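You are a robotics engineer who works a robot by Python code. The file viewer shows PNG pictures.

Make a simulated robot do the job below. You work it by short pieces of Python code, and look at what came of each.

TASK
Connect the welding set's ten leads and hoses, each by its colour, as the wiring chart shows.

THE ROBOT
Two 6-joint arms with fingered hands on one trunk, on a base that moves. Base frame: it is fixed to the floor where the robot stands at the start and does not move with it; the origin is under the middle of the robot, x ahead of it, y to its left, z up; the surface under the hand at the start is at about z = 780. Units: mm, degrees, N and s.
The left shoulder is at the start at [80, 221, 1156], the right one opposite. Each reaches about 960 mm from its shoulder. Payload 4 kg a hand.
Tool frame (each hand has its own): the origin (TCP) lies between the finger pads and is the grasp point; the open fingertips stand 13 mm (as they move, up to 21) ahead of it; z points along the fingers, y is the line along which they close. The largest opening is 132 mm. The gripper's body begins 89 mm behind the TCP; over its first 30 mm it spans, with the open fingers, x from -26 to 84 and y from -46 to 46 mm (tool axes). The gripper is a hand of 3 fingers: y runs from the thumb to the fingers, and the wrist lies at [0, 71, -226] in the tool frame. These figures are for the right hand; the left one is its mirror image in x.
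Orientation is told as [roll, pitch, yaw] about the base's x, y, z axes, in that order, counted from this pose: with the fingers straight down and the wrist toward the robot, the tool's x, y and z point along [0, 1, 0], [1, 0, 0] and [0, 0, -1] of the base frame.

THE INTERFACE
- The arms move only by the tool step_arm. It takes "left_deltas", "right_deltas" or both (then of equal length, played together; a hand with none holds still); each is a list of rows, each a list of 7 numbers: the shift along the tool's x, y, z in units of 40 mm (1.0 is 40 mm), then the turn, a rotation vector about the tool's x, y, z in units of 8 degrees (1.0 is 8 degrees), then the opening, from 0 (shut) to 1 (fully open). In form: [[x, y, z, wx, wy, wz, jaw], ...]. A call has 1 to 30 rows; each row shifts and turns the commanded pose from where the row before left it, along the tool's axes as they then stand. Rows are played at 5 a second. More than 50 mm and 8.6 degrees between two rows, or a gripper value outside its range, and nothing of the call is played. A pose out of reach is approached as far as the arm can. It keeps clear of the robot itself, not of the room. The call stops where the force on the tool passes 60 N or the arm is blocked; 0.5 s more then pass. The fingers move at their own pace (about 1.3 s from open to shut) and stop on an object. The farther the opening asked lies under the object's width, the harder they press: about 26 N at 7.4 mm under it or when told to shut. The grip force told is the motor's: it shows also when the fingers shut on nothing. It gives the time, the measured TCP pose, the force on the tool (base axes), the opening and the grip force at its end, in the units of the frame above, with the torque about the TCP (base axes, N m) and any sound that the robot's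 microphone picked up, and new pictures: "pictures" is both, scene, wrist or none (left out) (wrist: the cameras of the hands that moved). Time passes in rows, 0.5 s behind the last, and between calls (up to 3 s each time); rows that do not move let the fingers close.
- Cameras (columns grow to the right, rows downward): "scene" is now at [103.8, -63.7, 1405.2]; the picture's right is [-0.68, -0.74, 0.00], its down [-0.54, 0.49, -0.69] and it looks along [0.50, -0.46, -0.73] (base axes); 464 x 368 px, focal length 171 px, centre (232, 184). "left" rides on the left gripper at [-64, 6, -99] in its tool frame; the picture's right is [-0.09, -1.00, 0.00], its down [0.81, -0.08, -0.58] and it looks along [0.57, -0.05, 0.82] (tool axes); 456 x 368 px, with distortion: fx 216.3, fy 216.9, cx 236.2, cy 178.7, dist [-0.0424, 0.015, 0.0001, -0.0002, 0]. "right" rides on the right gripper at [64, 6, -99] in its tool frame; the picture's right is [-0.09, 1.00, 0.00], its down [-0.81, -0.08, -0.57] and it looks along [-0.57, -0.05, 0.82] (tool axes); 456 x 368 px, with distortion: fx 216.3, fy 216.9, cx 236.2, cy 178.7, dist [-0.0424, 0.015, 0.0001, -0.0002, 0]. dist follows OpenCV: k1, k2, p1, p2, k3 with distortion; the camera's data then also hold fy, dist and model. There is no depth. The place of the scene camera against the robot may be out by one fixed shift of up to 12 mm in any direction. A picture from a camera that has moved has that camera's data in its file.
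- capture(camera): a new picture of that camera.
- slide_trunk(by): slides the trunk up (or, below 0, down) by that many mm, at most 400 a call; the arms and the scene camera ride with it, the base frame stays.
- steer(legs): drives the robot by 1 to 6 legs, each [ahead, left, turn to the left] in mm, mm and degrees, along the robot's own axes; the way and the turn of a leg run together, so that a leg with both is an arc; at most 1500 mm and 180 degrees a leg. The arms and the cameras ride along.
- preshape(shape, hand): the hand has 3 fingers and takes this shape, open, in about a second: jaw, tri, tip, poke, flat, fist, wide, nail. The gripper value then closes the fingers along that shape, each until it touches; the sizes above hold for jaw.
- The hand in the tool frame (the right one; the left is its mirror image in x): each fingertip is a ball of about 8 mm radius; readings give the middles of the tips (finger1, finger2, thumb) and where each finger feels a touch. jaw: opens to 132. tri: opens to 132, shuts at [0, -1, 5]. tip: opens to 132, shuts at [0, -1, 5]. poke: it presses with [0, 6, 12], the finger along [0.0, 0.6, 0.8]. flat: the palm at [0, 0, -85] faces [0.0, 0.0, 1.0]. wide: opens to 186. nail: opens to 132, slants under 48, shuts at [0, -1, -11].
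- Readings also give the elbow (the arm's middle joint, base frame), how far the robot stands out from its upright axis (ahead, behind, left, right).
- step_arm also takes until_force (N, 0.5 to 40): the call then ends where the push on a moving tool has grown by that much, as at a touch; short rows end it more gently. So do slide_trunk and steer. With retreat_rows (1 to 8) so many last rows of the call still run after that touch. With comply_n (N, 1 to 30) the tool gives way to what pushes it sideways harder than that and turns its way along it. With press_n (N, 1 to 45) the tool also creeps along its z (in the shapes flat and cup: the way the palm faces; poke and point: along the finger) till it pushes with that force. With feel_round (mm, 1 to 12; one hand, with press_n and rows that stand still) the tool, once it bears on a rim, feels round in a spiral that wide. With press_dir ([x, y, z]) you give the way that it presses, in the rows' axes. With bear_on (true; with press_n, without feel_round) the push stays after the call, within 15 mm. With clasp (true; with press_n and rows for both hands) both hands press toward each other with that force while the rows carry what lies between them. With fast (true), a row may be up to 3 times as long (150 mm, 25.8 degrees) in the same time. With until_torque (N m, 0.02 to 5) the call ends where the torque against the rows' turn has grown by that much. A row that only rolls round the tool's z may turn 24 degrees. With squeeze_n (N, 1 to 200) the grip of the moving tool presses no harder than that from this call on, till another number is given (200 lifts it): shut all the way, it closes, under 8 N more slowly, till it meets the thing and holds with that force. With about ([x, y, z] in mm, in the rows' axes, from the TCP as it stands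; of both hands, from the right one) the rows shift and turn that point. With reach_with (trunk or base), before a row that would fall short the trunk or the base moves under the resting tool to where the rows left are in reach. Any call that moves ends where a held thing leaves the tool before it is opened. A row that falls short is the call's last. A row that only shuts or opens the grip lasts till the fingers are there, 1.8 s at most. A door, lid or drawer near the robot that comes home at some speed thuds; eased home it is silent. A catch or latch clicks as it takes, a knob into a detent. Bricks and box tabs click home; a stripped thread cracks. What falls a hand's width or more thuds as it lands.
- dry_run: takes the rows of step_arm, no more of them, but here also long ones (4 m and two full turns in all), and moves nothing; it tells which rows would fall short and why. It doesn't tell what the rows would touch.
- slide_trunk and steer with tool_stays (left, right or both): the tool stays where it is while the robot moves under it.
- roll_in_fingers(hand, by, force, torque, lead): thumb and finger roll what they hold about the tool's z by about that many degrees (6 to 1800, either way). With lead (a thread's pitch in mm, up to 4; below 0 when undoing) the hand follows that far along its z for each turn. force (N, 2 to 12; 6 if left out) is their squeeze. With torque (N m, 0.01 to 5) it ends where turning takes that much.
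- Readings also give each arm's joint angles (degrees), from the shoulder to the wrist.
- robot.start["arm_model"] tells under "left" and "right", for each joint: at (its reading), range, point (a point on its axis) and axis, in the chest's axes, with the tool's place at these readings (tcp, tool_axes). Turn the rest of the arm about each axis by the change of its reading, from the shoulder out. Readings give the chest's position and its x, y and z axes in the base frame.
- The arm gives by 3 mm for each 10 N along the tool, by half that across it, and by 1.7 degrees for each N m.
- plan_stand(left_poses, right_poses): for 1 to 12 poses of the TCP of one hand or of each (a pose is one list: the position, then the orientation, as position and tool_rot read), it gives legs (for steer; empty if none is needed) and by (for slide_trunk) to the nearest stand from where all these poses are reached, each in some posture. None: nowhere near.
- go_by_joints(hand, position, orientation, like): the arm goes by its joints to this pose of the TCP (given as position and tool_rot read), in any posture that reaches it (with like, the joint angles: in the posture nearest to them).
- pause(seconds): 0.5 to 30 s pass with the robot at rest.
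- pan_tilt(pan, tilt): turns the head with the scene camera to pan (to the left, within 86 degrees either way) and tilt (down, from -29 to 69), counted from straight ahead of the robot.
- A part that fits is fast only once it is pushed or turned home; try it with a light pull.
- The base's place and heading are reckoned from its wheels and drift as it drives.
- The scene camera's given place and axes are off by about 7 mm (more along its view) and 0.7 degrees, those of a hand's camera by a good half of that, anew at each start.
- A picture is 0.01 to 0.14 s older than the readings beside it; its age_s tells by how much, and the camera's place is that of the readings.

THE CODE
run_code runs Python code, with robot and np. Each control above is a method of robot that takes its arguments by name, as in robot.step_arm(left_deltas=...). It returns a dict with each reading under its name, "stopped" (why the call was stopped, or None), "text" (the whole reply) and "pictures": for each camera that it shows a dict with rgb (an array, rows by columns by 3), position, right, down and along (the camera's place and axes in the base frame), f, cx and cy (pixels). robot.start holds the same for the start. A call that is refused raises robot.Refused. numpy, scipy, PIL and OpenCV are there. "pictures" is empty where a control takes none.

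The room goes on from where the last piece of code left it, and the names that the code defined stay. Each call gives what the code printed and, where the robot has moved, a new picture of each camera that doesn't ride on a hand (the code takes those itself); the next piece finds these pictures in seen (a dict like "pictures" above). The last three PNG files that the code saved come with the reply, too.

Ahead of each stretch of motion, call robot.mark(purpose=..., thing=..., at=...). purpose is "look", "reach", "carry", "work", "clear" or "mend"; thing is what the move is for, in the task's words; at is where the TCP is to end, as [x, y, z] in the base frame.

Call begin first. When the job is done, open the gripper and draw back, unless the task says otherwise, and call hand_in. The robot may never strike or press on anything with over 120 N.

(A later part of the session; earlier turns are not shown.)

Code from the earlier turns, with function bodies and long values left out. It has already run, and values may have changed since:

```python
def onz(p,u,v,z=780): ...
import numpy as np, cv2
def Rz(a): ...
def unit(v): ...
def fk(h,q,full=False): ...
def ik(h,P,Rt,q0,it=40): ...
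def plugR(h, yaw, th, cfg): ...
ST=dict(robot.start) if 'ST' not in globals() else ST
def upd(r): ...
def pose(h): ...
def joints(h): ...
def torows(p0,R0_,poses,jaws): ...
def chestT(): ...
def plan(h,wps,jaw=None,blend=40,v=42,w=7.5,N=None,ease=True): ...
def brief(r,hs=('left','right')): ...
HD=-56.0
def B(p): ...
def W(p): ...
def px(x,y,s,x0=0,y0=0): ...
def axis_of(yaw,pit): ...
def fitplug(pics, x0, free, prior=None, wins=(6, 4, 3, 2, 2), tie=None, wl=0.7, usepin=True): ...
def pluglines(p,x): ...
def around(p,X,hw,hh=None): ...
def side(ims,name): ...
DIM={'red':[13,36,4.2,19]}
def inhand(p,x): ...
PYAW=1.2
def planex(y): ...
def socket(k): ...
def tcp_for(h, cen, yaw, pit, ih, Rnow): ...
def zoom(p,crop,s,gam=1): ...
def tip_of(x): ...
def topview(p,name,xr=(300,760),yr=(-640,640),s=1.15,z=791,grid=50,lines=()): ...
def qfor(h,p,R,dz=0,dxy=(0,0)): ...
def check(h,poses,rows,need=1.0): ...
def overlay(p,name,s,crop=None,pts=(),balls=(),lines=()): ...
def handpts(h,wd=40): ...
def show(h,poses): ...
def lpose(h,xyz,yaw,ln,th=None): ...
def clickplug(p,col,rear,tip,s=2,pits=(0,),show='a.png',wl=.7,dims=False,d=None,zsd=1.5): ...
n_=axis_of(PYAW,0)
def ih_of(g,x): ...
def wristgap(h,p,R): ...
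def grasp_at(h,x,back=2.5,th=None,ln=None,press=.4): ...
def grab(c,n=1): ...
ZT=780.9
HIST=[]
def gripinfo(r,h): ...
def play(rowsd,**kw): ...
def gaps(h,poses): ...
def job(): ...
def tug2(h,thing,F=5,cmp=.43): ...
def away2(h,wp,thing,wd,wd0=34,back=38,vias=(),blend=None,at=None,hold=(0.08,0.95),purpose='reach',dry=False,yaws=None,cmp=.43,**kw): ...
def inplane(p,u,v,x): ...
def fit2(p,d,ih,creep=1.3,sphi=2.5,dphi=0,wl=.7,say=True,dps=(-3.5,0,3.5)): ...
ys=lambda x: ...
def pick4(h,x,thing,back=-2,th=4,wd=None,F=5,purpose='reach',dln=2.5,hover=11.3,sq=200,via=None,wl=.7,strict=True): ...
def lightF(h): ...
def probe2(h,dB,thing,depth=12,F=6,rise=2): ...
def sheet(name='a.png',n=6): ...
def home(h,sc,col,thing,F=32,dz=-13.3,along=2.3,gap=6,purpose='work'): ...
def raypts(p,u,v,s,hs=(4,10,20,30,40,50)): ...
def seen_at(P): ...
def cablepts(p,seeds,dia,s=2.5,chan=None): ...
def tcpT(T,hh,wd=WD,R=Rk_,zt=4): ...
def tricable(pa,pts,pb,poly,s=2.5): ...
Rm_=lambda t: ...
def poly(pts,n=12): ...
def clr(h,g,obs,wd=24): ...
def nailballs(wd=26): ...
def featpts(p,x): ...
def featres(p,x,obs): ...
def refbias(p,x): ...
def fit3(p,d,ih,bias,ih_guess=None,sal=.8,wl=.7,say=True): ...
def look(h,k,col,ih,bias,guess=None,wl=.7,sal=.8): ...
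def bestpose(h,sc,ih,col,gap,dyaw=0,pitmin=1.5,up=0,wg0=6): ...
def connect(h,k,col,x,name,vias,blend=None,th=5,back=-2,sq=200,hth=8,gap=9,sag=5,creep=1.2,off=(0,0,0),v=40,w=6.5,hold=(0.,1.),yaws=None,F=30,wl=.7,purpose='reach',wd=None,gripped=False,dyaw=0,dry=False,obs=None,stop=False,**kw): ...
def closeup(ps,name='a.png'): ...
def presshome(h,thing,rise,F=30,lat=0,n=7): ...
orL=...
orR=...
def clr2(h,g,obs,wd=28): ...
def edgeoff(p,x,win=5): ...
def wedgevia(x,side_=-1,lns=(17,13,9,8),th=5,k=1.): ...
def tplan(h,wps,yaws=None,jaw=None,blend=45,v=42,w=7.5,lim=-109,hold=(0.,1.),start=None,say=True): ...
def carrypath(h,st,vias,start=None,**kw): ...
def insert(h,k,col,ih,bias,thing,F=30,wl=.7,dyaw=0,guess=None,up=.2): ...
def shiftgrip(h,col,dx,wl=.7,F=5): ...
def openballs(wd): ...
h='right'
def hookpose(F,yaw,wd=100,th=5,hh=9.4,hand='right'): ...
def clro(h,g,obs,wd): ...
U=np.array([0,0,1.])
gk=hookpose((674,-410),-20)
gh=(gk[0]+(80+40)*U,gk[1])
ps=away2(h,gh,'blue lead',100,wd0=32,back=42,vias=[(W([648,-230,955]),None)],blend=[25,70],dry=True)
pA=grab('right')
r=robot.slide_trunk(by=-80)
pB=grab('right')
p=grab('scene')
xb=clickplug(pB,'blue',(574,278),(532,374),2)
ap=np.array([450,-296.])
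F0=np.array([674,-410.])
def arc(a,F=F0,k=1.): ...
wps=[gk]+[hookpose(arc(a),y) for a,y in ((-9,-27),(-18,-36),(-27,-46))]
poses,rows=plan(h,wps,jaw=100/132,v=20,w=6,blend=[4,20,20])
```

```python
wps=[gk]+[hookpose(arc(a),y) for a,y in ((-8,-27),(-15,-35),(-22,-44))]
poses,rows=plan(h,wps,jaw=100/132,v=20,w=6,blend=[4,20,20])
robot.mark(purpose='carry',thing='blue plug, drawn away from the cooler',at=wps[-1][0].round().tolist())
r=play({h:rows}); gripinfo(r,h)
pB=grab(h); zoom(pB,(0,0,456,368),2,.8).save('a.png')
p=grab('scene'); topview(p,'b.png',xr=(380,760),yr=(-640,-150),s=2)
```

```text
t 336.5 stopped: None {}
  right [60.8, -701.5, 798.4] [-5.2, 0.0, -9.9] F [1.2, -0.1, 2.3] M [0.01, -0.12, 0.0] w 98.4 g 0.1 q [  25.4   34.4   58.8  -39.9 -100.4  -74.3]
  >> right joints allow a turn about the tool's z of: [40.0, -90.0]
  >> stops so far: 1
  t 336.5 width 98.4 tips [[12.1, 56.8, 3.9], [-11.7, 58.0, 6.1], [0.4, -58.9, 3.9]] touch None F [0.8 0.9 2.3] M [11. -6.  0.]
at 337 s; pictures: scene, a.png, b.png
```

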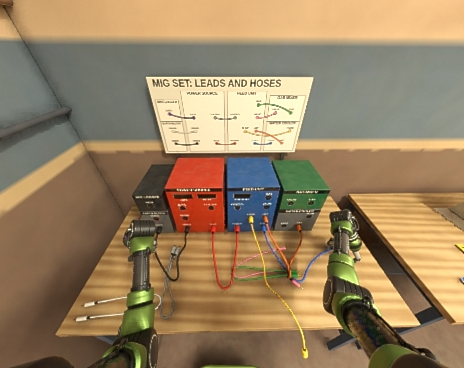

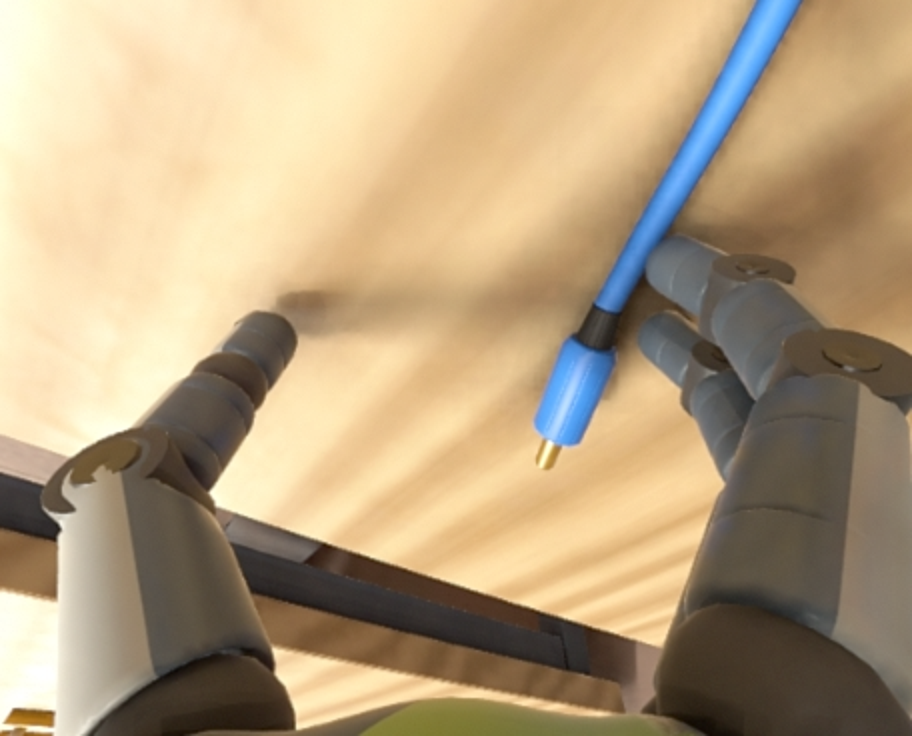

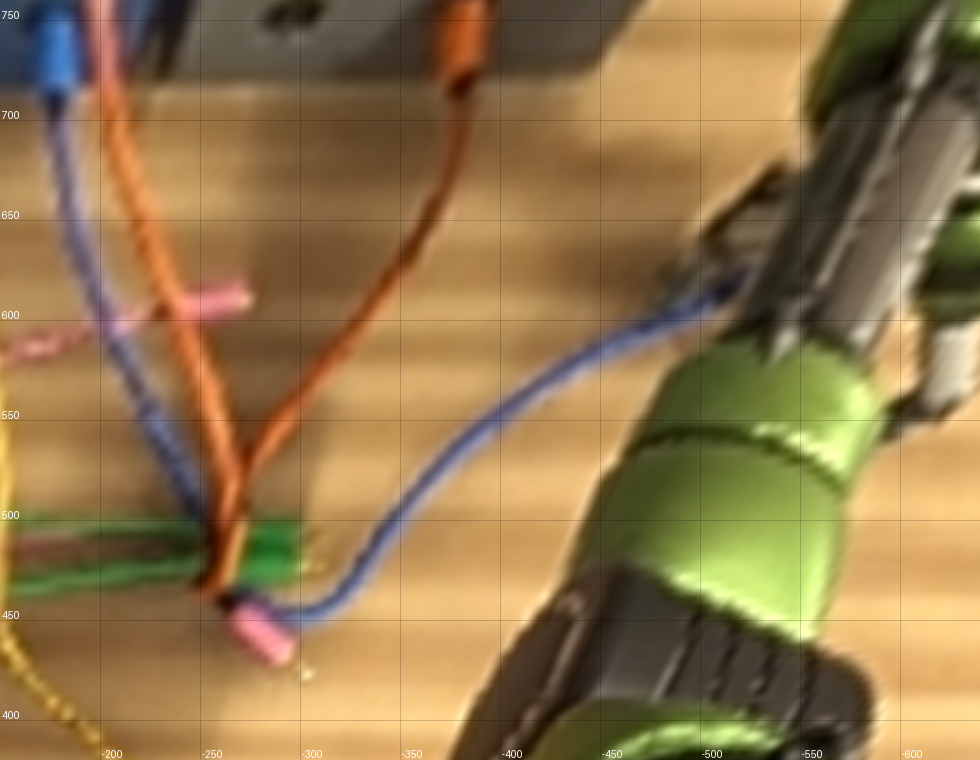

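```python
xb=clickplug(pB,'blue',(589,350),(546,467),2)
g=grasp_at(h,xb,back=-2,th=5,ln=5); print(B(g[0]),int(qfor(h,*g)[0]),B(pose(h)[0]))
vb=[[xb[0]+18,xb[1]+28,ZT+42],[668,-430,ZT+92],[670,-345,ZT+92]]
ps=connect(h,'cCOLD','blue',xb,'water cooler COLD',vb,dry=True,obs=[orR,orL],blend=[25,40,35])
```

```text
blue [ 625.  -533.2  791.7  -57.     0.     8.9   35.     3.4   15.9] err 0.26 click length 61.5
[ 626.9 -534.3  779.9] 17 [ 581.  -533.7  798.1]
  max tilt 0 [[ 633  644  652  660  665  668  669  672  676  682  684]
 [-524 -502 -477 -454 -429 -402 -374 -345 -319 -296 -285]
 [ 795  823  842  857  867  872  873  866  847  824  813]
 [  -5   -6   -6   -6   -6   -7   -7   -7   -8   -8   -8]
 [  -5   -4   -4   -3   -3   -2   -2   -1   -1    0    0]
 [  35   41   48   54   60   66   73   79   85   90   92]
 [  15    2   -2   -5   -4   -1    5    9   12   13   13]
 [  12   12   12   12   12   12   12   12   12   12   12]
 [   0   28   47   62   73   78   78   71   52   29   18]]
  rows 11 pitch 8.0 wrist gap 6.387240703799726 at home (np.float64(10.537964348040525), np.float64(1036.9483089533917)) margins [17, 17, 13, 11, 11, 11, 12, 13, 15, 19, 24, 26] 30
  clearances [[100.8, 226.9, 43.7], [82.1, 212.9, 34.2], [65.3, 198.2, 27.4], [50.6, 184.8, 22.4], [41.8, 168.6, 19.9], [40.7, 146.3, 20.5], [38.9, 121.0, 23.4], [35.2, 94.1, 25.5], [24.9, 69.3, 25.4], [17.5, 54.8, 22.3], [15.7, 49.5, 20.6]]
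at 337 s; pictures: a.png
```

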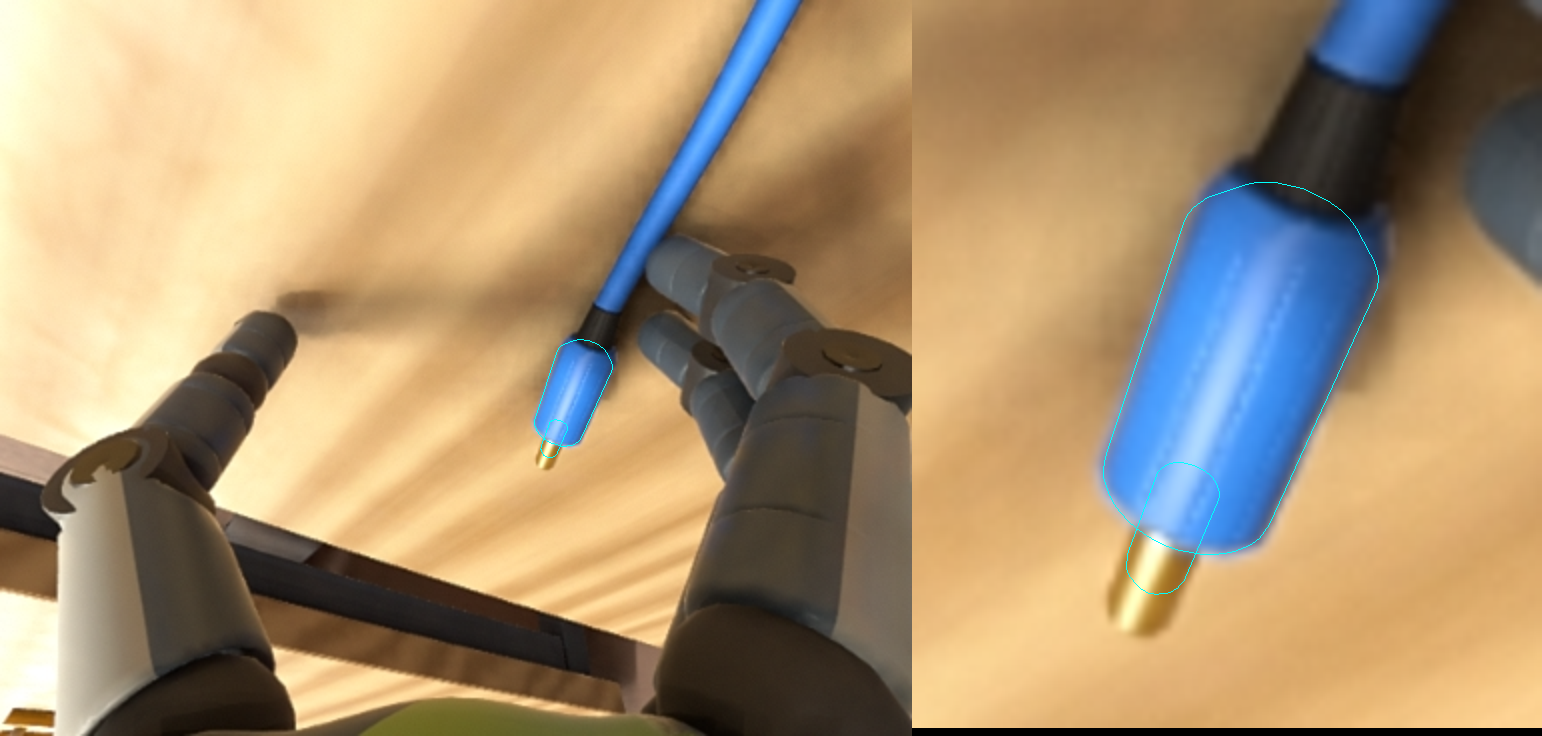

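```python
xb=clickplug(pB,'blue',(589,350),(546,467),2,pits=(4,8,12,16))
x2,e=fitplug([pB],xb,range(5),wins=(3,2,2,2)); print(x2,e)
side([overlay(pB,None,7,around(pB,W(x_[:3]),45,52),lines=pluglines(pB,x_)) for x_ in (xb,x2)],'a.png')
```

```text
blue [ 624.8 -532.6  791.4  -59.     4.     8.9   35.     3.4   15.9] err 0.21 click length 56.8
blue [ 624.4 -532.   791.5  -60.9    8.     8.9   35.     3.4   15.9] err 0.17 click length 52.4
blue [ 624.8 -532.1  790.9  -62.8   12.     8.9   35.     3.4   15.9] err 0.15 click length 48.4
blue [ 624.9 -532.   790.5  -64.9   16.     8.9   35.     3.4   15.9] err 0.14 click length 45.0
[ 625.1 -532.   790.3  -65.2   16.8    8.9   35.     3.4   15.9] 0.14772300622160317
at 337 s; pictures: a.png
```

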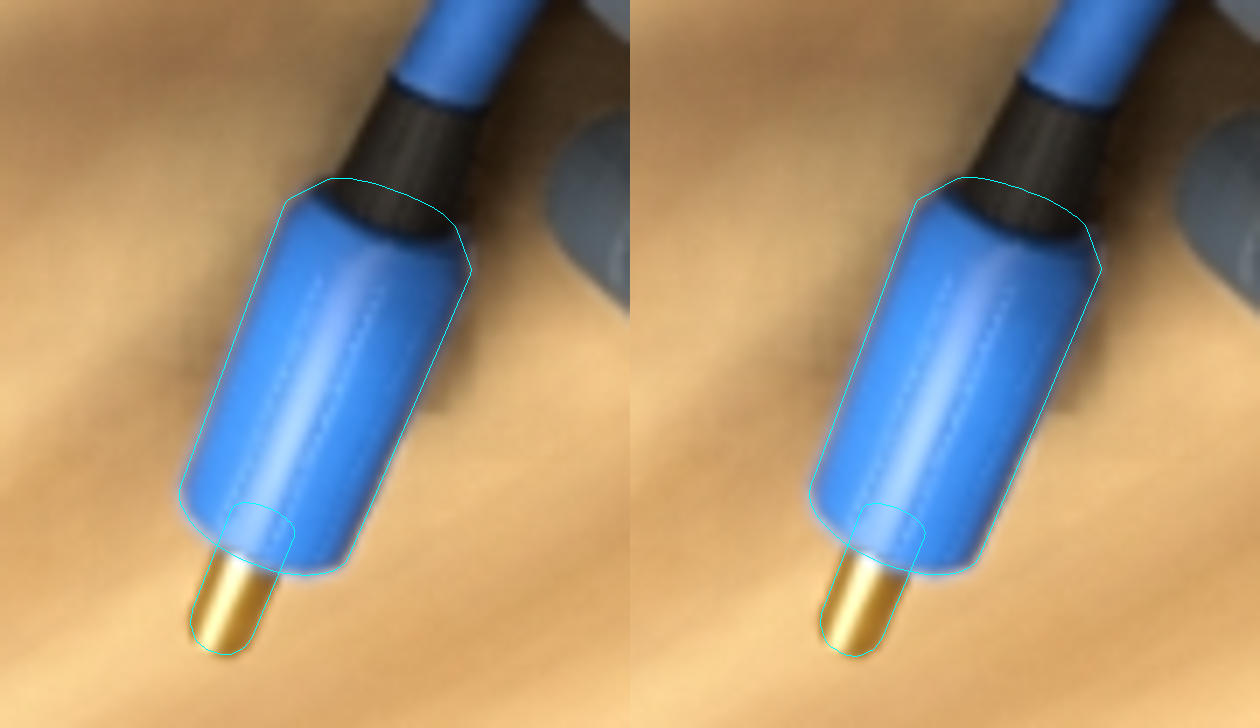

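```python
xg=np.r_[629,-527,789.6,-61,0,DIM['blue']]
g=grasp_at(h,xg,back=-2,th=5,ln=6); p0,R_=pose(h)
wps=[(p0+20*U+W([4,3,0])-W([0,0,0]),R_),(g[0]+32*U,g[1]),(g[0]+20*U,g[1])]
poses,rows=plan(h,wps,jaw=28/132,v=18,w=6,blend=[10,8]); rows[0][6]=100/132; show(h,poses); check(h,poses,rows,.5)
robot.mark(purpose='reach',thing='blue plug, second end',at=g[0].round().tolist())
r=play({h:rows}); gripinfo(r,h); pB=grab(h); 
side([overlay(pB,None,2,lines=pluglines(pB,xg))],'a.png')
```

```text
[[ 583  590  601  614  626  631  631]
 [-532 -530 -530 -529 -528 -528 -528]
 [ 806  817  815  813  811  804  798]
 [  -5   -5   -5   -5   -5   -5   -5]
 [   0    0   -2   -4   -6   -6   -6]
 [  46   45   40   35   30   29   29]
 [  57   49   40   31   24   21   21]
 [  12   12   12   12   12   12   12]
 [  12   22   21   18   15    8    2]]
right margin 11.6 end q [ 25.  49.  34. -30. -99. -52.]
t 339.1 stopped: None {}
  right [92.0, -740.7, 794.6] [-4.9, -5.8, -26.9] F [-0.1, 1.1, -0.6] M [-0.01, 0.0, -0.03] w 28.0 g 0.0 q [ 25.3  47.8  35.1 -30.1 -99.7 -52.7]
  >> right joints allow a turn about the tool's z of: [20.0, -110.0]
  >> stops so far: 1
  t 339.1 width 28.0 tips [[11.9, 20.8, -10.7], [-11.9, 22.7, -10.9], [0.4, -23.3, -12.2]] touch None F [-1.   0.5 -0.6] M [-1. -1. -3.]
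at 339 s; pictures: scene, a.png
```

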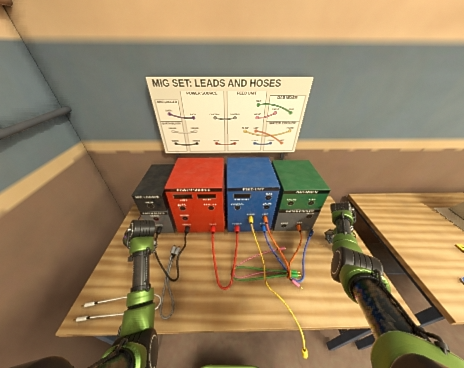

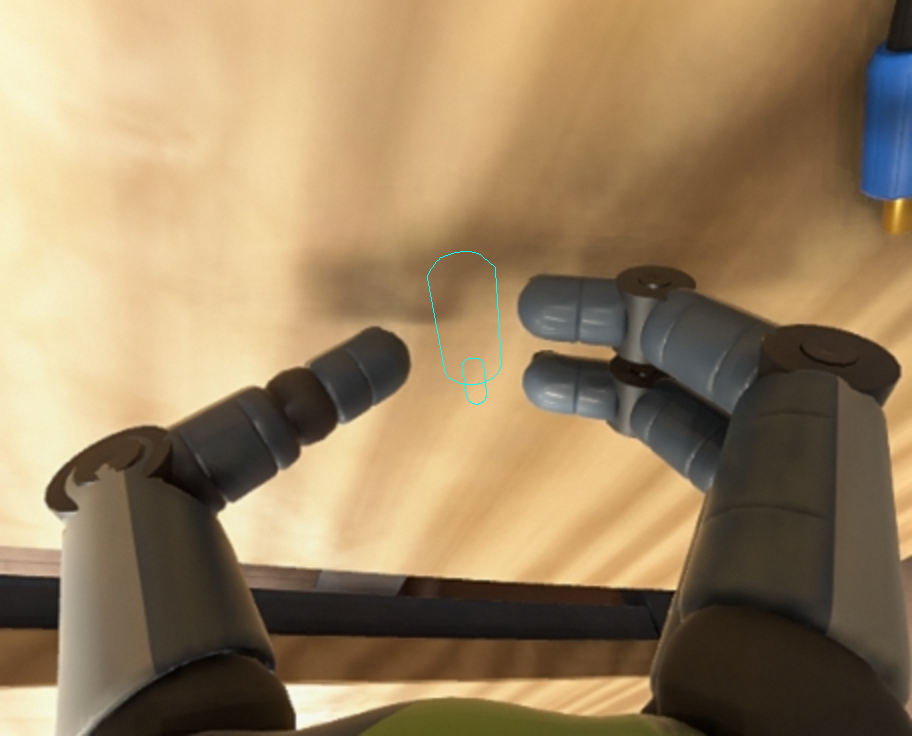

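```python
D=sorted([(r_['right_gripper_width'],r_['right_fingertips']) for r_,_ in HIST if r_.get('right_shape')=='nail' and r_['right_gripper_width']>27],key=lambda t:t[0])
for d_ in D: print(d_)
p=grab('scene'); topview(p,'b.png',xr=(380,760),yr=(-640,-150),s=2)
xb=clickplug(pB,'blue',(896,55),(898,230),2)
print(handpts(h,40))
```

```text
(27.3, [[12.0, 21.9, -10.8], [-12.5, 22.1, -11.2], [-0.3, -23.4, -12.1]])
(27.3, [[12.0, 21.9, -10.8], [-12.5, 22.1, -11.2], [-0.3, -23.4, -12.1]])
(27.5, [[11.6, 21.5, -11.3], [-12.3, 21.6, -11.2], [-0.1, -22.8, -11.9]])
(27.6, [[12.4, 22.8, -9.6], [-12.3, 21.7, -10.2], [0.4, -23.0, -11.7]])
(28.0, [[11.9, 20.8, -10.7], [-11.9, 22.7, -10.9], [0.4, -23.3, -12.2]])
(28.3, [[11.4, 22.2, -11.2], [-11.5, 21.9, -11.1], [-0.2, -23.2, -11.6]])
(28.5, [[12.3, 22.3, -11.2], [-11.6, 21.5, -11.1], [0.6, -22.8, -12.2]])
(28.5, [[12.3, 22.3, -11.2], [-11.6, 21.5, -11.1], [0.6, -22.8, -12.2]])
(28.8, [[11.4, 22.2, -11.2], [-11.5, 21.9, -11.1], [-0.2, -23.2, -11.6]])
(29.4, [[12.9, 23.5, -10.1], [-11.6, 22.7, -10.5], [1.0, -24.1, -11.9]])
(32.8, [[12.3, 24.3, -10.8], [-11.6, 23.6, -11.5], [-0.1, -25.8, -11.5]])
(36.1, [[12.0, 25.3, -11.4], [-12.5, 26.2, -12.0], [0.3, -26.3, -12.4]])
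(52.9, [[11.8, 32.1, -6.1], [-11.4, 32.0, -7.1], [0.3, -31.8, -9.0]])
(75.9, [[11.5, 45.7, 4.1], [-12.1, 44.3, 5.2], [-0.4, -47.1, 3.8]])
(98.4, [[12.1, 56.8, 3.9], [-11.7, 58.0, 6.1], [0.4, -58.9, 3.9]])
(99.5, [[11.3, 58.6, 4.5], [-11.7, 58.0, 6.1], [0.4, -58.9, 3.9]])
blue [ 704.2 -438.   791.2  -37.4    0.     8.9   35.     3.4   15.9] err 0.23 click length 49.7
(array([[  12.,   28.,    5.],
       [ -12.,   28.,    5.],
       [   0.,  -28.,    4.],
       [  14.,   58.,  -25.],
       [ -14.,   58.,  -25.],
       [   0.,  -58.,  -25.],
       [   0.,   30., -100.],
       [   0.,  -30., -100.],
       [   0.,    0., -135.],
       [   0.,   25., -172.],
       [  68.,    6., -105.],
       [  45.,    6., -120.],
       [   0.,   71., -226.]]), array([ 8.,  8.,  8., 13., 13., 13., 28., 28., 32., 40., 24., 18., 58.]))
at 339 s; pictures: b.png, a.png
```

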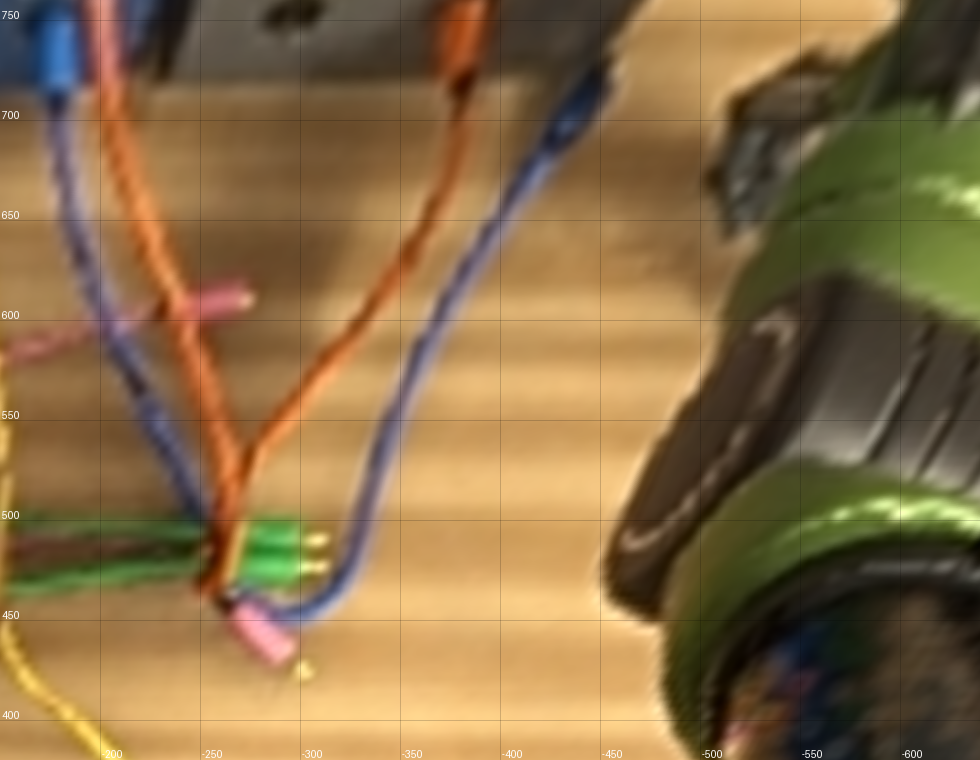

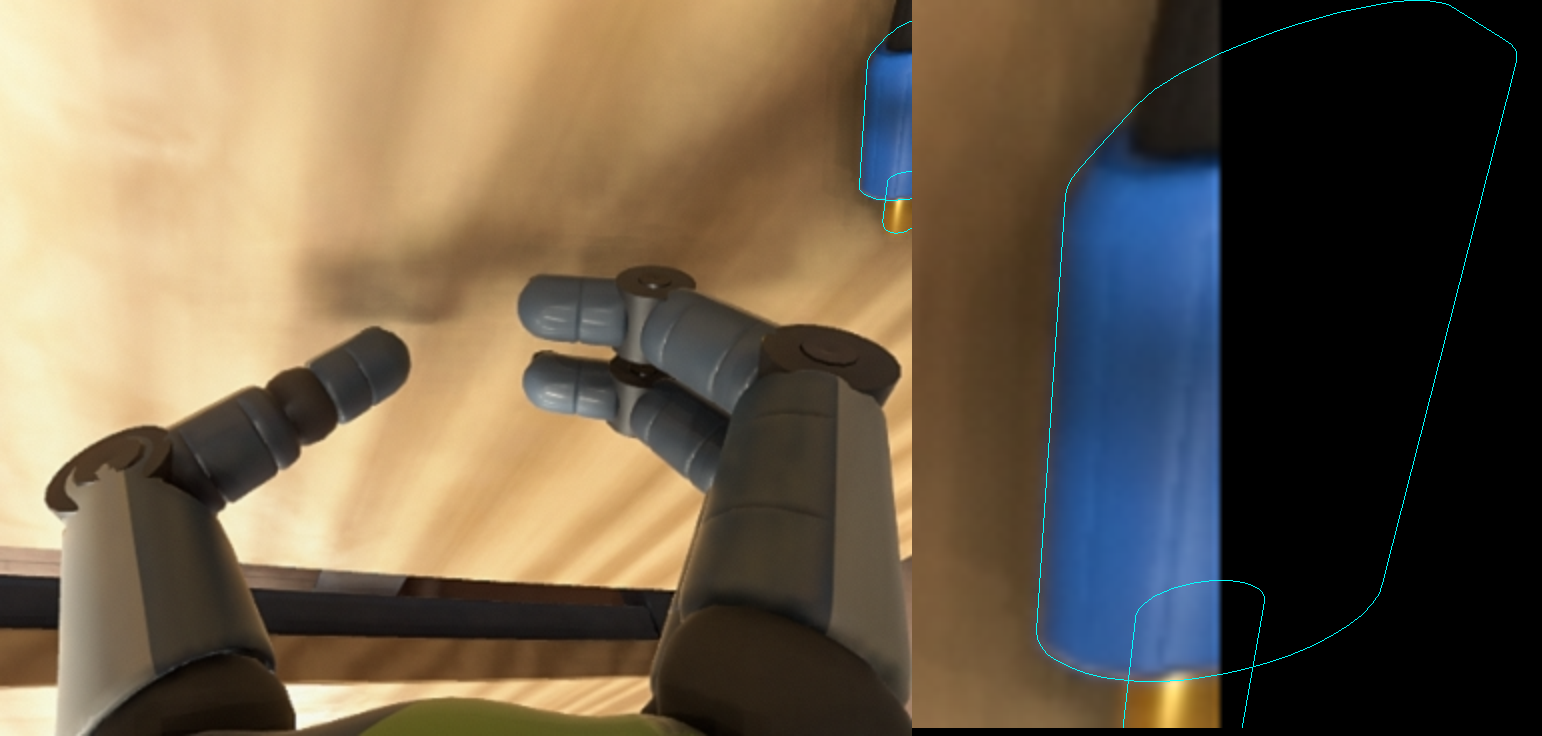

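```python
def tipw(wd):
    yf=np.interp(wd,[0,48,53,64,132],[8,31.8,32.5,39.7,73.7]); zf=np.interp(wd,[48,64.5],[-11.2,4.7]); zt=np.interp(wd,[48,53,66],[-12.2,-9,3.8]); return yf,zf,-yf-.8,zt
def fpose(F,yaw,wd,th,ln=0,hh=9.8,hand='right',which=1):
    # pose that puts fingertip `which` (0 rear, 1 leading, 2 thumb) over F with the lowest tip's middle hh over the bench
    R=lpose(hand,[0,0,0],yaw,ln,th)[1]; sg=1 if hand=='right' else -1; yf,zf,yt,zt=tipw(wd)
    T=np.array([[12*sg,yf,zf],[-12*sg,yf,zf],[0,yt,zt]])@R.T; p=W([F[0],F[1],0])-T[which]; p[2]=ZT+hh-T[:,2].min(); return p,R
def wrist2(h,p,R):
    c,C=chestT(); q,ok=ik(h,C.T@(p-c),C.T@R,joints(h)); _,_,pts,axs=fk(h,q,True); wv=B(C@pts[4]+c); a=Rz(-HD)@C@axs[4]; e1=unit(np.cross(a,[0,0,1.])); e2=np.cross(a,e1)
    X=np.array([wv+s*a+32*(np.cos(t)*e1+np.sin(t)*e2) for s in np.linspace(-50,50,5) for t in np.linspace(0,6.28,16)])
    dx=np.array([planex(max(y,-451)) for y in X[:,1]])-X[:,0]; dy=-451-X[:,1]
    return int(np.where((dx>0)&(dy>0),np.hypot(dx,dy),np.maximum(dx,dy)).min())
c0=np.array([704.8,-437.3]); y0=-37.4
def plugat(a): return arc(a,c0),y0+1.3*a
def fing(a,along,lat):
    c_,y_=plugat(a); t=np.radians(y_); return c_+along*np.array([np.cos(t),np.sin(t)])+lat*np.array([-np.sin(t),np.cos(t)]),y_
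S=[(0,-10,21,100,14,1),(-1,-9,16.5,100,14,1),(-4,-8,16.5,92,13,1),(-7,-6,16.5,80,12,1),(-10,-4,16.5,68,11,1.5),(-12.5,-2,16.8,62,10,2),(-14.5,0,17,56,9,3),(-16,2,17,51,8,4),(-17.3,4,17,46,7,5),(-18.3,6,17,38,6,5.5),(-19,8,17,30,5,6)]
sw=[]
for a,al,lat,wd,th,ln in S:
    F_,y_=fing(a,al,lat); g_=fpose(F_,y_-3*(a<-5),wd,th,ln); sw.append(g_)
    print(B(g_[0]).round(),round(y_),wd,'wrist',wrist2(h,*g_),'margin',int(qfor(h,*g_)[0]),clro(h,g_,[orR],wd) if wd>60 else clr(h,g_,[orR],wd))
print(plugat(-19))
p0,R_=pose(h); wps=[(p0+30*U,None),(sw[0][0]+36*U,sw[0][1]),(sw[0][0]+27*U,sw[0][1])]
wps[0]=(wps[0][0],R_)
poses,rows=plan(h,wps,jaw=100/132,v=25,w=7,blend=[18,5]); show(h,poses); print([wrist2(h,*q_) for q_ in poses],[clro(h,q_,[orR],100) for q_ in poses])
```

```text
[ 664. -453.  797.] -37 100 wrist 23 margin 20 [4, 1.5, 8]
[ 660. -460.  797.] -39 100 wrist 26 margin 20 [13, 1.5, 12]
[ 654. -468.  797.] -43 92 wrist 23 margin 18 [25, 1.5, 17]
[ 649. -473.  797.] -46 80 wrist 16 margin 14 [36, 1.5, 23]
[ 645. -481.  797.] -50 68 wrist 13 margin 13 [49, 1.5, 29]
[ 642. -488.  794.] -54 62 wrist 13 margin 13 [60, -0.9, 33]
[ 640. -495.  787.] -56 56 wrist 13 margin 14 [60.4, 21.3]
[ 639. -501.  783.] -58 51 wrist 14 margin 15 [69.5, 24.2]
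[ 637. -506.  781.] -60 46 wrist 16 margin 16 [78.1, 27.8]
[ 638. -509.  781.] -61 38 wrist 14 margin 17 [84.2, 29.2]
[ 640. -511.  781.] -62 30 wrist 13 margin 11 [89.1, 29.8]
(array([ 644.9, -512.6]), -62.099999999999994)
[[ 631  635  641  650  658  664  664]
 [-530 -521 -507 -487 -467 -454 -453]
 [ 807  824  827  829  832  832  824]
 [  -5   -5   -8  -10  -13  -14  -14]
 [  -6   -6   -5   -4   -2   -1   -1]
 [  29   30   36   42   48   53   53]
 [  21   13    7    6    7    8    7]
 [  12   12   12   12   12   12   12]
 [  11   29   32   35   36   36   28]]
[21, 16, 17, 17, 19, 21, 21] [[103, 8.2, 30], [94, 25.6, 26], [75, 29.0, 22], [50, 32.6, 16], [26, 36.4, 11], [11, 36.4, 8], [8, 28.5, 8]]
at 339 s; pictures: none, as the robot has not moved
```

```python
rows[0][6]=50/132
robot.mark(purpose='mend',thing='blue plug, which sprang back to the cooler',at=sw[0][0].round().tolist())
r=play({h:rows}); gripinfo(r,h); pB=grab(h)
xb2,e=fitplug([pB],np.r_[704.5,-437.5,789.6,-37.4,0,DIM['blue']],[0,1,2,3],wins=(8,6,4,3,2,2),prior={2:.5}); print(xb2,e,tip_of(xb2))
side([overlay(pB,None,3,lines=pluglines(pB,xb2))],'a.png')
```

```text
t 341.3 stopped: None {}
  right [174.0, -722.5, 826.2] [-14.1, -1.2, -3.4] F [0.5, 0.3, -0.5] M [0.0, -0.02, -0.01] w 100.3 g 0.1 q [ 14.4  35.4  61.1 -41.3 -99.2 -67.2]
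  >> right joints allow a turn about the tool's z of: [50.0, -100.0]
  >> stops so far: 1
  t 341.3 width 100.3 tips [[11.8, 58.1, 6.1], [-12.2, 57.5, 6.5], [0.2, -60.6, 4.5]] touch None F [ 0.   0.6 -0.5] M [ 2. -1. -1.]
[ 707.4 -440.8  787.7  -37.2    0.     8.9   35.     3.4   15.9] 0.13263511729617 [ 734.  -461.   787.7]
at 341 s; pictures: scene, a.png
```

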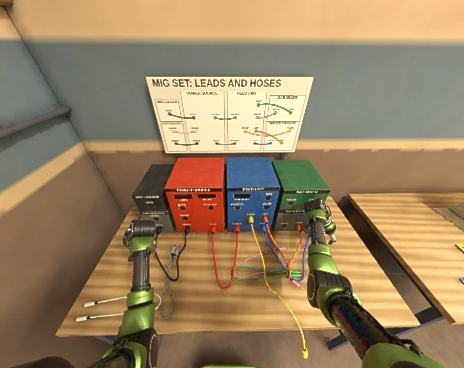

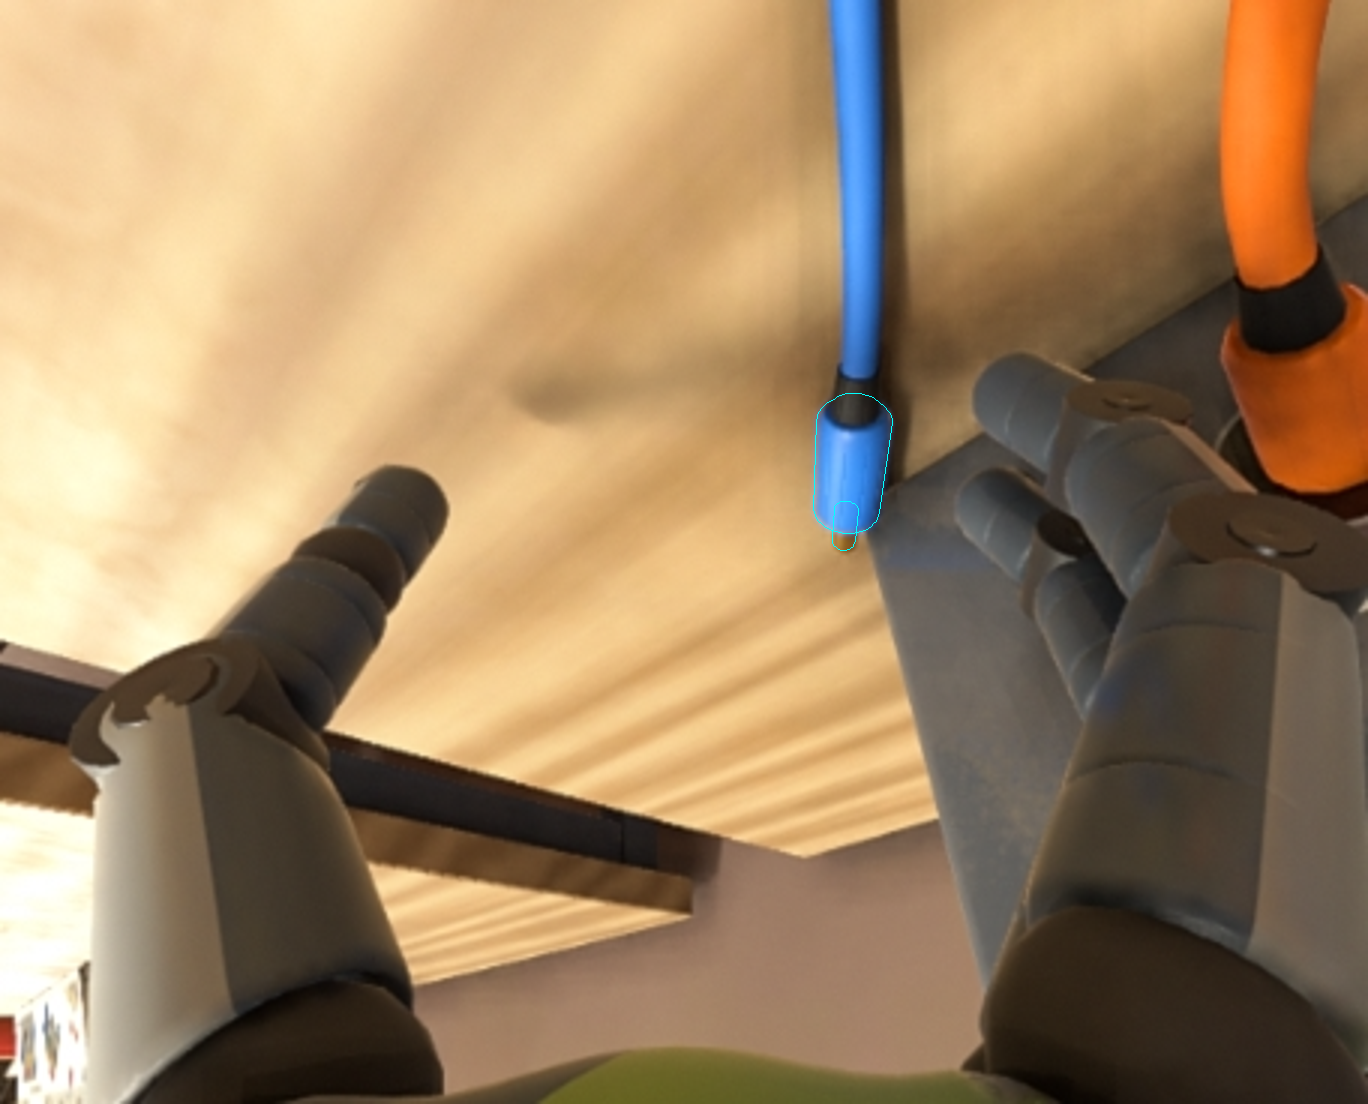

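```python
c0=np.array([706.,-439.8]); y0=-37.2
sw=[]; jw=[]
for a,al,lat,wd,th,ln in S:
    F_,y_=fing(a,al,lat); sw.append(fpose(F_,y_-3*(a<-5),wd,th,ln)); jw.append(wd/132)
p0,R_=pose(h); poses=[(sw[0][0]+15*U,sw[0][1]),(sw[0][0]+3*U,sw[0][1])]+sw; rows=torows(p0,R_,poses,[100/132]*2+jw); check(h,poses,rows,.5)
robot.mark(purpose='carry',thing='blue plug, drawn away from the cooler',at=sw[-1][0].round().tolist())
r=play({h:rows}); gripinfo(r,h); pB=grab(h)
xg=np.r_[plugat(-19)[0],789.6,plugat(-19)[1],0,DIM['blue']]
xb2,e=fitplug([pB],xg,[0,1,2,3],wins=(10,8,6,4,3,2,2),prior={2:.5}); print(xb2,e,inhand(pB,xb2))
side([overlay(pB,None,3,lines=pluglines(pB,xb2))],'a.png')
```

```text
right margin 14.1 end q [ 24.  55.  18. -28. -94. -43.]
t 344.6 stopped: None {}
  right [112.3, -743.9, 780.5] [-5.2, -5.8, -31.1] F [-0.1, 1.0, 1.3] M [0.02, 0.01, 0.01] w 28.1 g 0.0 q [ 23.6  54.5  19.6 -27.8 -94.7 -43.3]
  >> right_touch: [-, -, [5.3, -20.0, -1.6]]
  >> right joints allow a turn about the tool's z of: [0.0, -120.0]
  >> stops so far: 1
  t 344.6 width 28.1 tips [[11.3, 22.6, -11.0], [-12.6, 22.3, -11.6], [0.1, -20.6, -12.8]] touch [None, None, [5.3, -20.0, -1.6]] F [-0.9  0.5  1.3] M [0. 2. 1.]
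[ 646.4 -509.1  789.4  -61.1    0.     8.9   35.     3.4   15.9] 0.261445587816371 (array([ 3.2,  4.9, -8.3]), array([-1. ,  0.1,  0.1]))
at 345 s; pictures: scene, a.png
```

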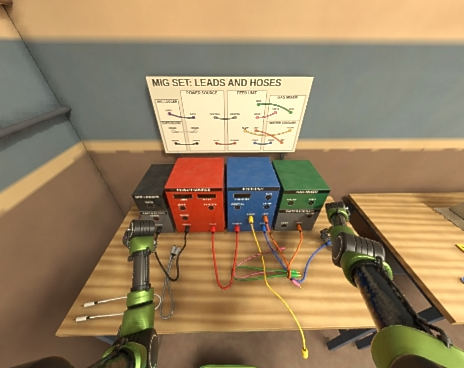

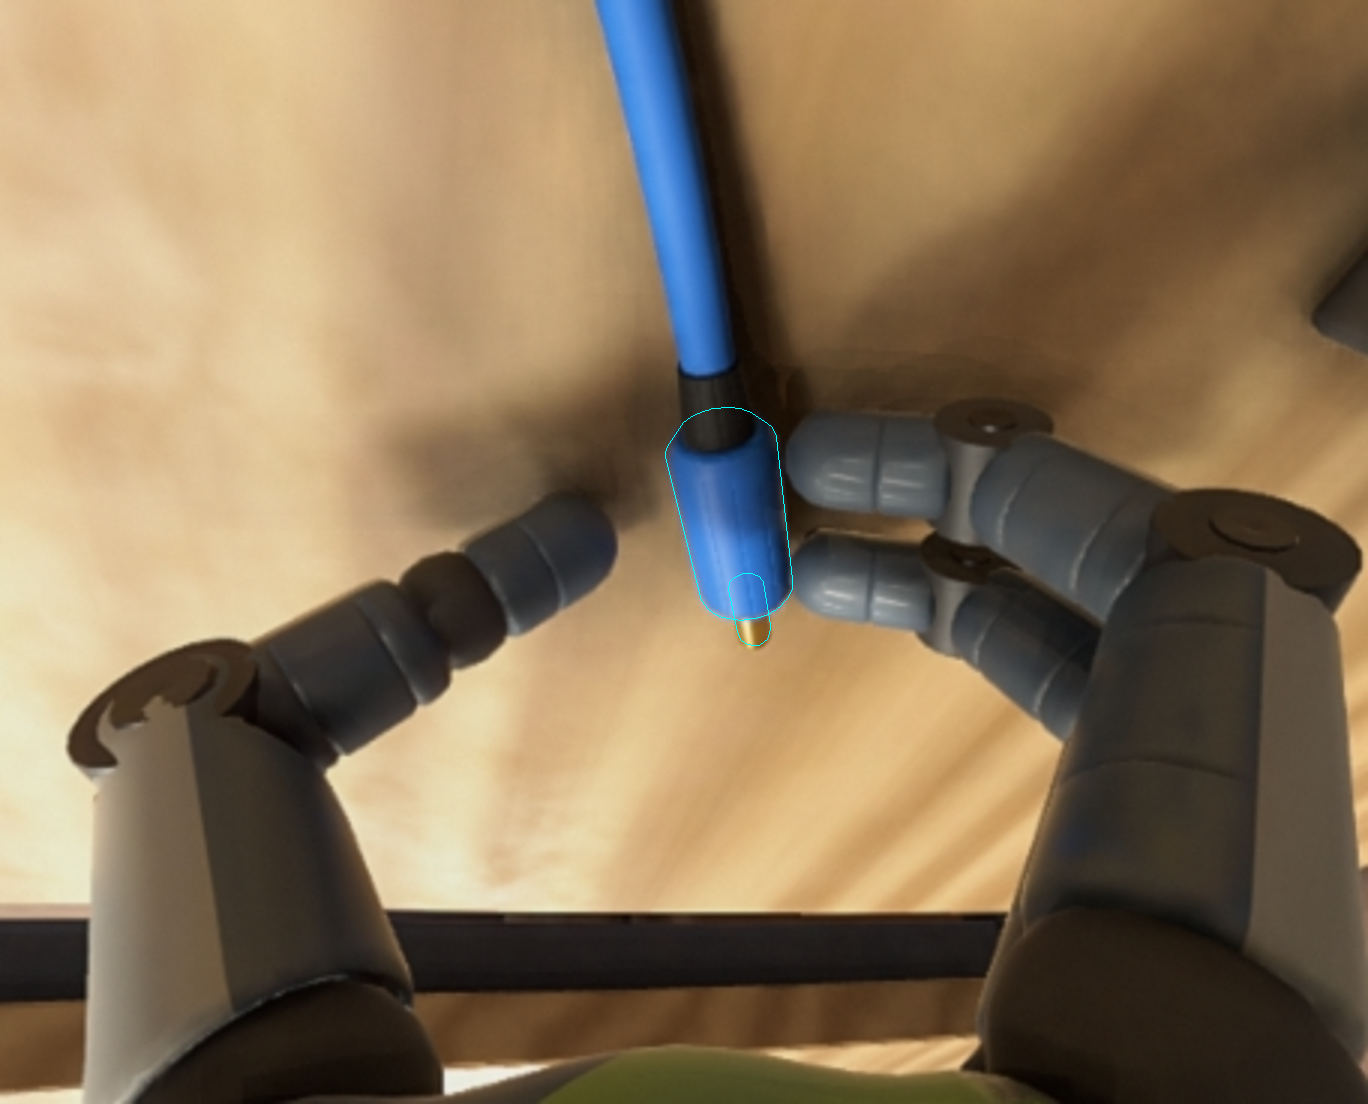

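```python
xb=xb2.copy(); t=np.radians(xb[3]); xb[:2]-=4*np.array([-np.sin(t),np.cos(t)]); xb[3]=-62.8; xb[2]=789.6
vb=[[xb[0]+8,xb[1]+22,ZT+40],[664,-430,ZT+88],[668,-342,ZT+90]]
ps=connect(h,'cCOLD','blue',xb,'water cooler COLD',vb,dry=True,obs=[orR,orL],blend=[25,40,35],hold=(0,.9))
g=grasp_at(h,xb,back=-2,th=5,ln=6); print(B(g[0]),B(pose(h)[0]),gaps(h,[g]),wrist2(h,*g),[wrist2(h,*q_) for q_ in ps])
```

```text
Traceback (most recent call last):
  File "code195", line 3, in <module>
    ps=connect(h,'cCOLD','blue',xb,'water cooler COLD',vb,dry=True,obs=[orR,orL],blend=[25,40,35],hold=(0,.9))
  File "code159", line 42, in connect
    poses,rows=carrypath(h,st,vias,start=g,blend=blend or [25]*len(vias),v=v,w=w,hold=hold,yaws=yaws)
               ~~~~~~~~~^^^^^^^^^^^^^^^^^^^^^^^^^^^^^^^^^^^^^^^^^^^^^^^^^^^^^^^^^^^^^^^^^^^^^^^^^^^^^
  File "code174", line 32, in carrypath
    def carrypath(h,st,vias,start=None,**kw): return tplan(h,[(W(v),None) for v in vias]+[st],jaw=0,start=start,**kw)
                                                     ~~~~~^^^^^^^^^^^^^^^^^^^^^^^^^^^^^^^^^^^^^^^^^^^^^^^^^^^^^^^^^^^
  File "code174", line 19, in tplan
    q2,ok=ik(h,C.T@(P[i]-c),C.T@Rot.from_rotvec(AX[i]*np.radians(l)).as_matrix()@Rs[i],q)
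          ~~^^^^^^^^^^^^^^^^^^^^^^^^^^^^^^^^^^^^^^^^^^^^^^^^^^^^^^^^^^^^^^^^^^^^^^^^^^^^^
IndexError: too many indices for array: array is 0-dimensional, but 1 were indexed
at 345 s; pictures: none, as the robot has not moved
```

```python
print(B(pose(h)[0]),joints(h),ST['chest position'])
for th in (5,6.5,8):
  for ln in (4,6):
    g=grasp_at(h,xb,back=-2,th=th,ln=ln); print(th,ln,B(g[0]),[(dz,int(qfor(h,*g,dz=dz)[0])) for dz in (0,-10,-20)],gaps(h,[g]).round(),wrist2(h,*g))
```

```text
[ 644.4 -514.4  780.9] [ 23.6  54.5  19.6 -27.8 -94.7 -43.3] [181.3, 74.0, 1328.9]
5 4 [ 644.6 -512.5  777.8] [(0, -99), (-10, -99), (-20, 11)] 11.0 10
5 6 [ 644.9 -512.3  778. ] [(0, -99), (-10, 13), (-20, 15)] 13.0 12
6.5 4 [ 644.6 -512.5  778. ] [(0, -99), (-10, 11), (-20, 15)] 10.0 9
6.5 6 [ 644.9 -512.3  778.1] [(0, 12), (-10, 17), (-20, 14)] 12.0 12
8 4 [ 644.6 -512.5  778.4] [(0, 9), (-10, 16), (-20, 14)] 9.0 9
8 6 [ 644.9 -512.3  778.1] [(0, 17), (-10, 16), (-20, 14)] 14.0 14
at 345 s; pictures: none, as the robot has not moved
```

```python
g=grasp_at(h,xb,back=-2,th=7,ln=7.5); ih=ih_of(g,xb); d=DIM['blue']; a=ih[1]; a2=unit(a+np.array([0,0,-1.])*np.tan(np.radians(5))); ihg=(ih[0]+[0,0,1.2],a2); pt=8-np.degrees(np.arcsin(a2[2]))
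st=tcp_for(h,W(socket('cCOLD'))-n_*9-axis_of(PYAW,pt)*(d[1]/2+d[3]),PYAW,pt,ihg,plugR(h,PYAW+HD,9,'A'))
ps,rw=carrypath(h,st,vb,start=g,blend=[25,40,35],v=40,w=6.5,hold=(0,.9)); show(h,ps); print(pt,[wrist2(h,*q_) for q_ in ps],[int(qfor(h,*q_)[0]) for q_ in [g]+ps],[clr(h,q_,[orR,orL],16) for q_ in ps],wristgap(h,st[0]+25*n_,st[1]))
```

```text
max tilt 0 [[ 647  651  655  659  662  664  666  667  670  674  681  684]
 [-503 -487 -469 -452 -433 -412 -390 -368 -343 -319 -296 -285]
 [ 795  819  837  851  861  867  870  870  864  848  826  815]
 [  -7   -7   -7   -7   -7   -7   -8   -8   -8   -8   -8   -8]
 [  -7   -6   -6   -5   -4   -4   -3   -3   -2   -1    0    0]
 [  30   37   43   50   56   63   69   76   82   89   92   92]
 [   3    0    0    0    2    5    9   14   18   20   17   14]
 [  12   12   12   12   12   12   12   12   12   12   12   12]
 [  -1   24   41   55   66   73   75   76   70   54   31   20]]
6.016131977670354 [14, 11, 10, 10, 12, 15, 20, 25, 31, 35, 35, 34] [19, 15, 11, 10, 9, 10, 11, 12, 14, 16, 21, 24, 25] [[80.6, 219.0, 29.1], [68.7, 209.0, 26.3], [57.3, 196.5, 24.0], [46.7, 184.3, 22.5], [40.0, 170.4, 22.4], [38.1, 153.5, 23.5], [37.9, 133.8, 25.9], [37.7, 112.8, 28.9], [34.1, 90.3, 30.9], [25.9, 67.7, 29.7], [18.5, 53.8, 24.7], [17.2, 48.7, 21.1]] (np.float64(10.67642262449968), np.float64(1038.7662308040535))
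at 345 s; pictures: none, as the robot has not moved
```

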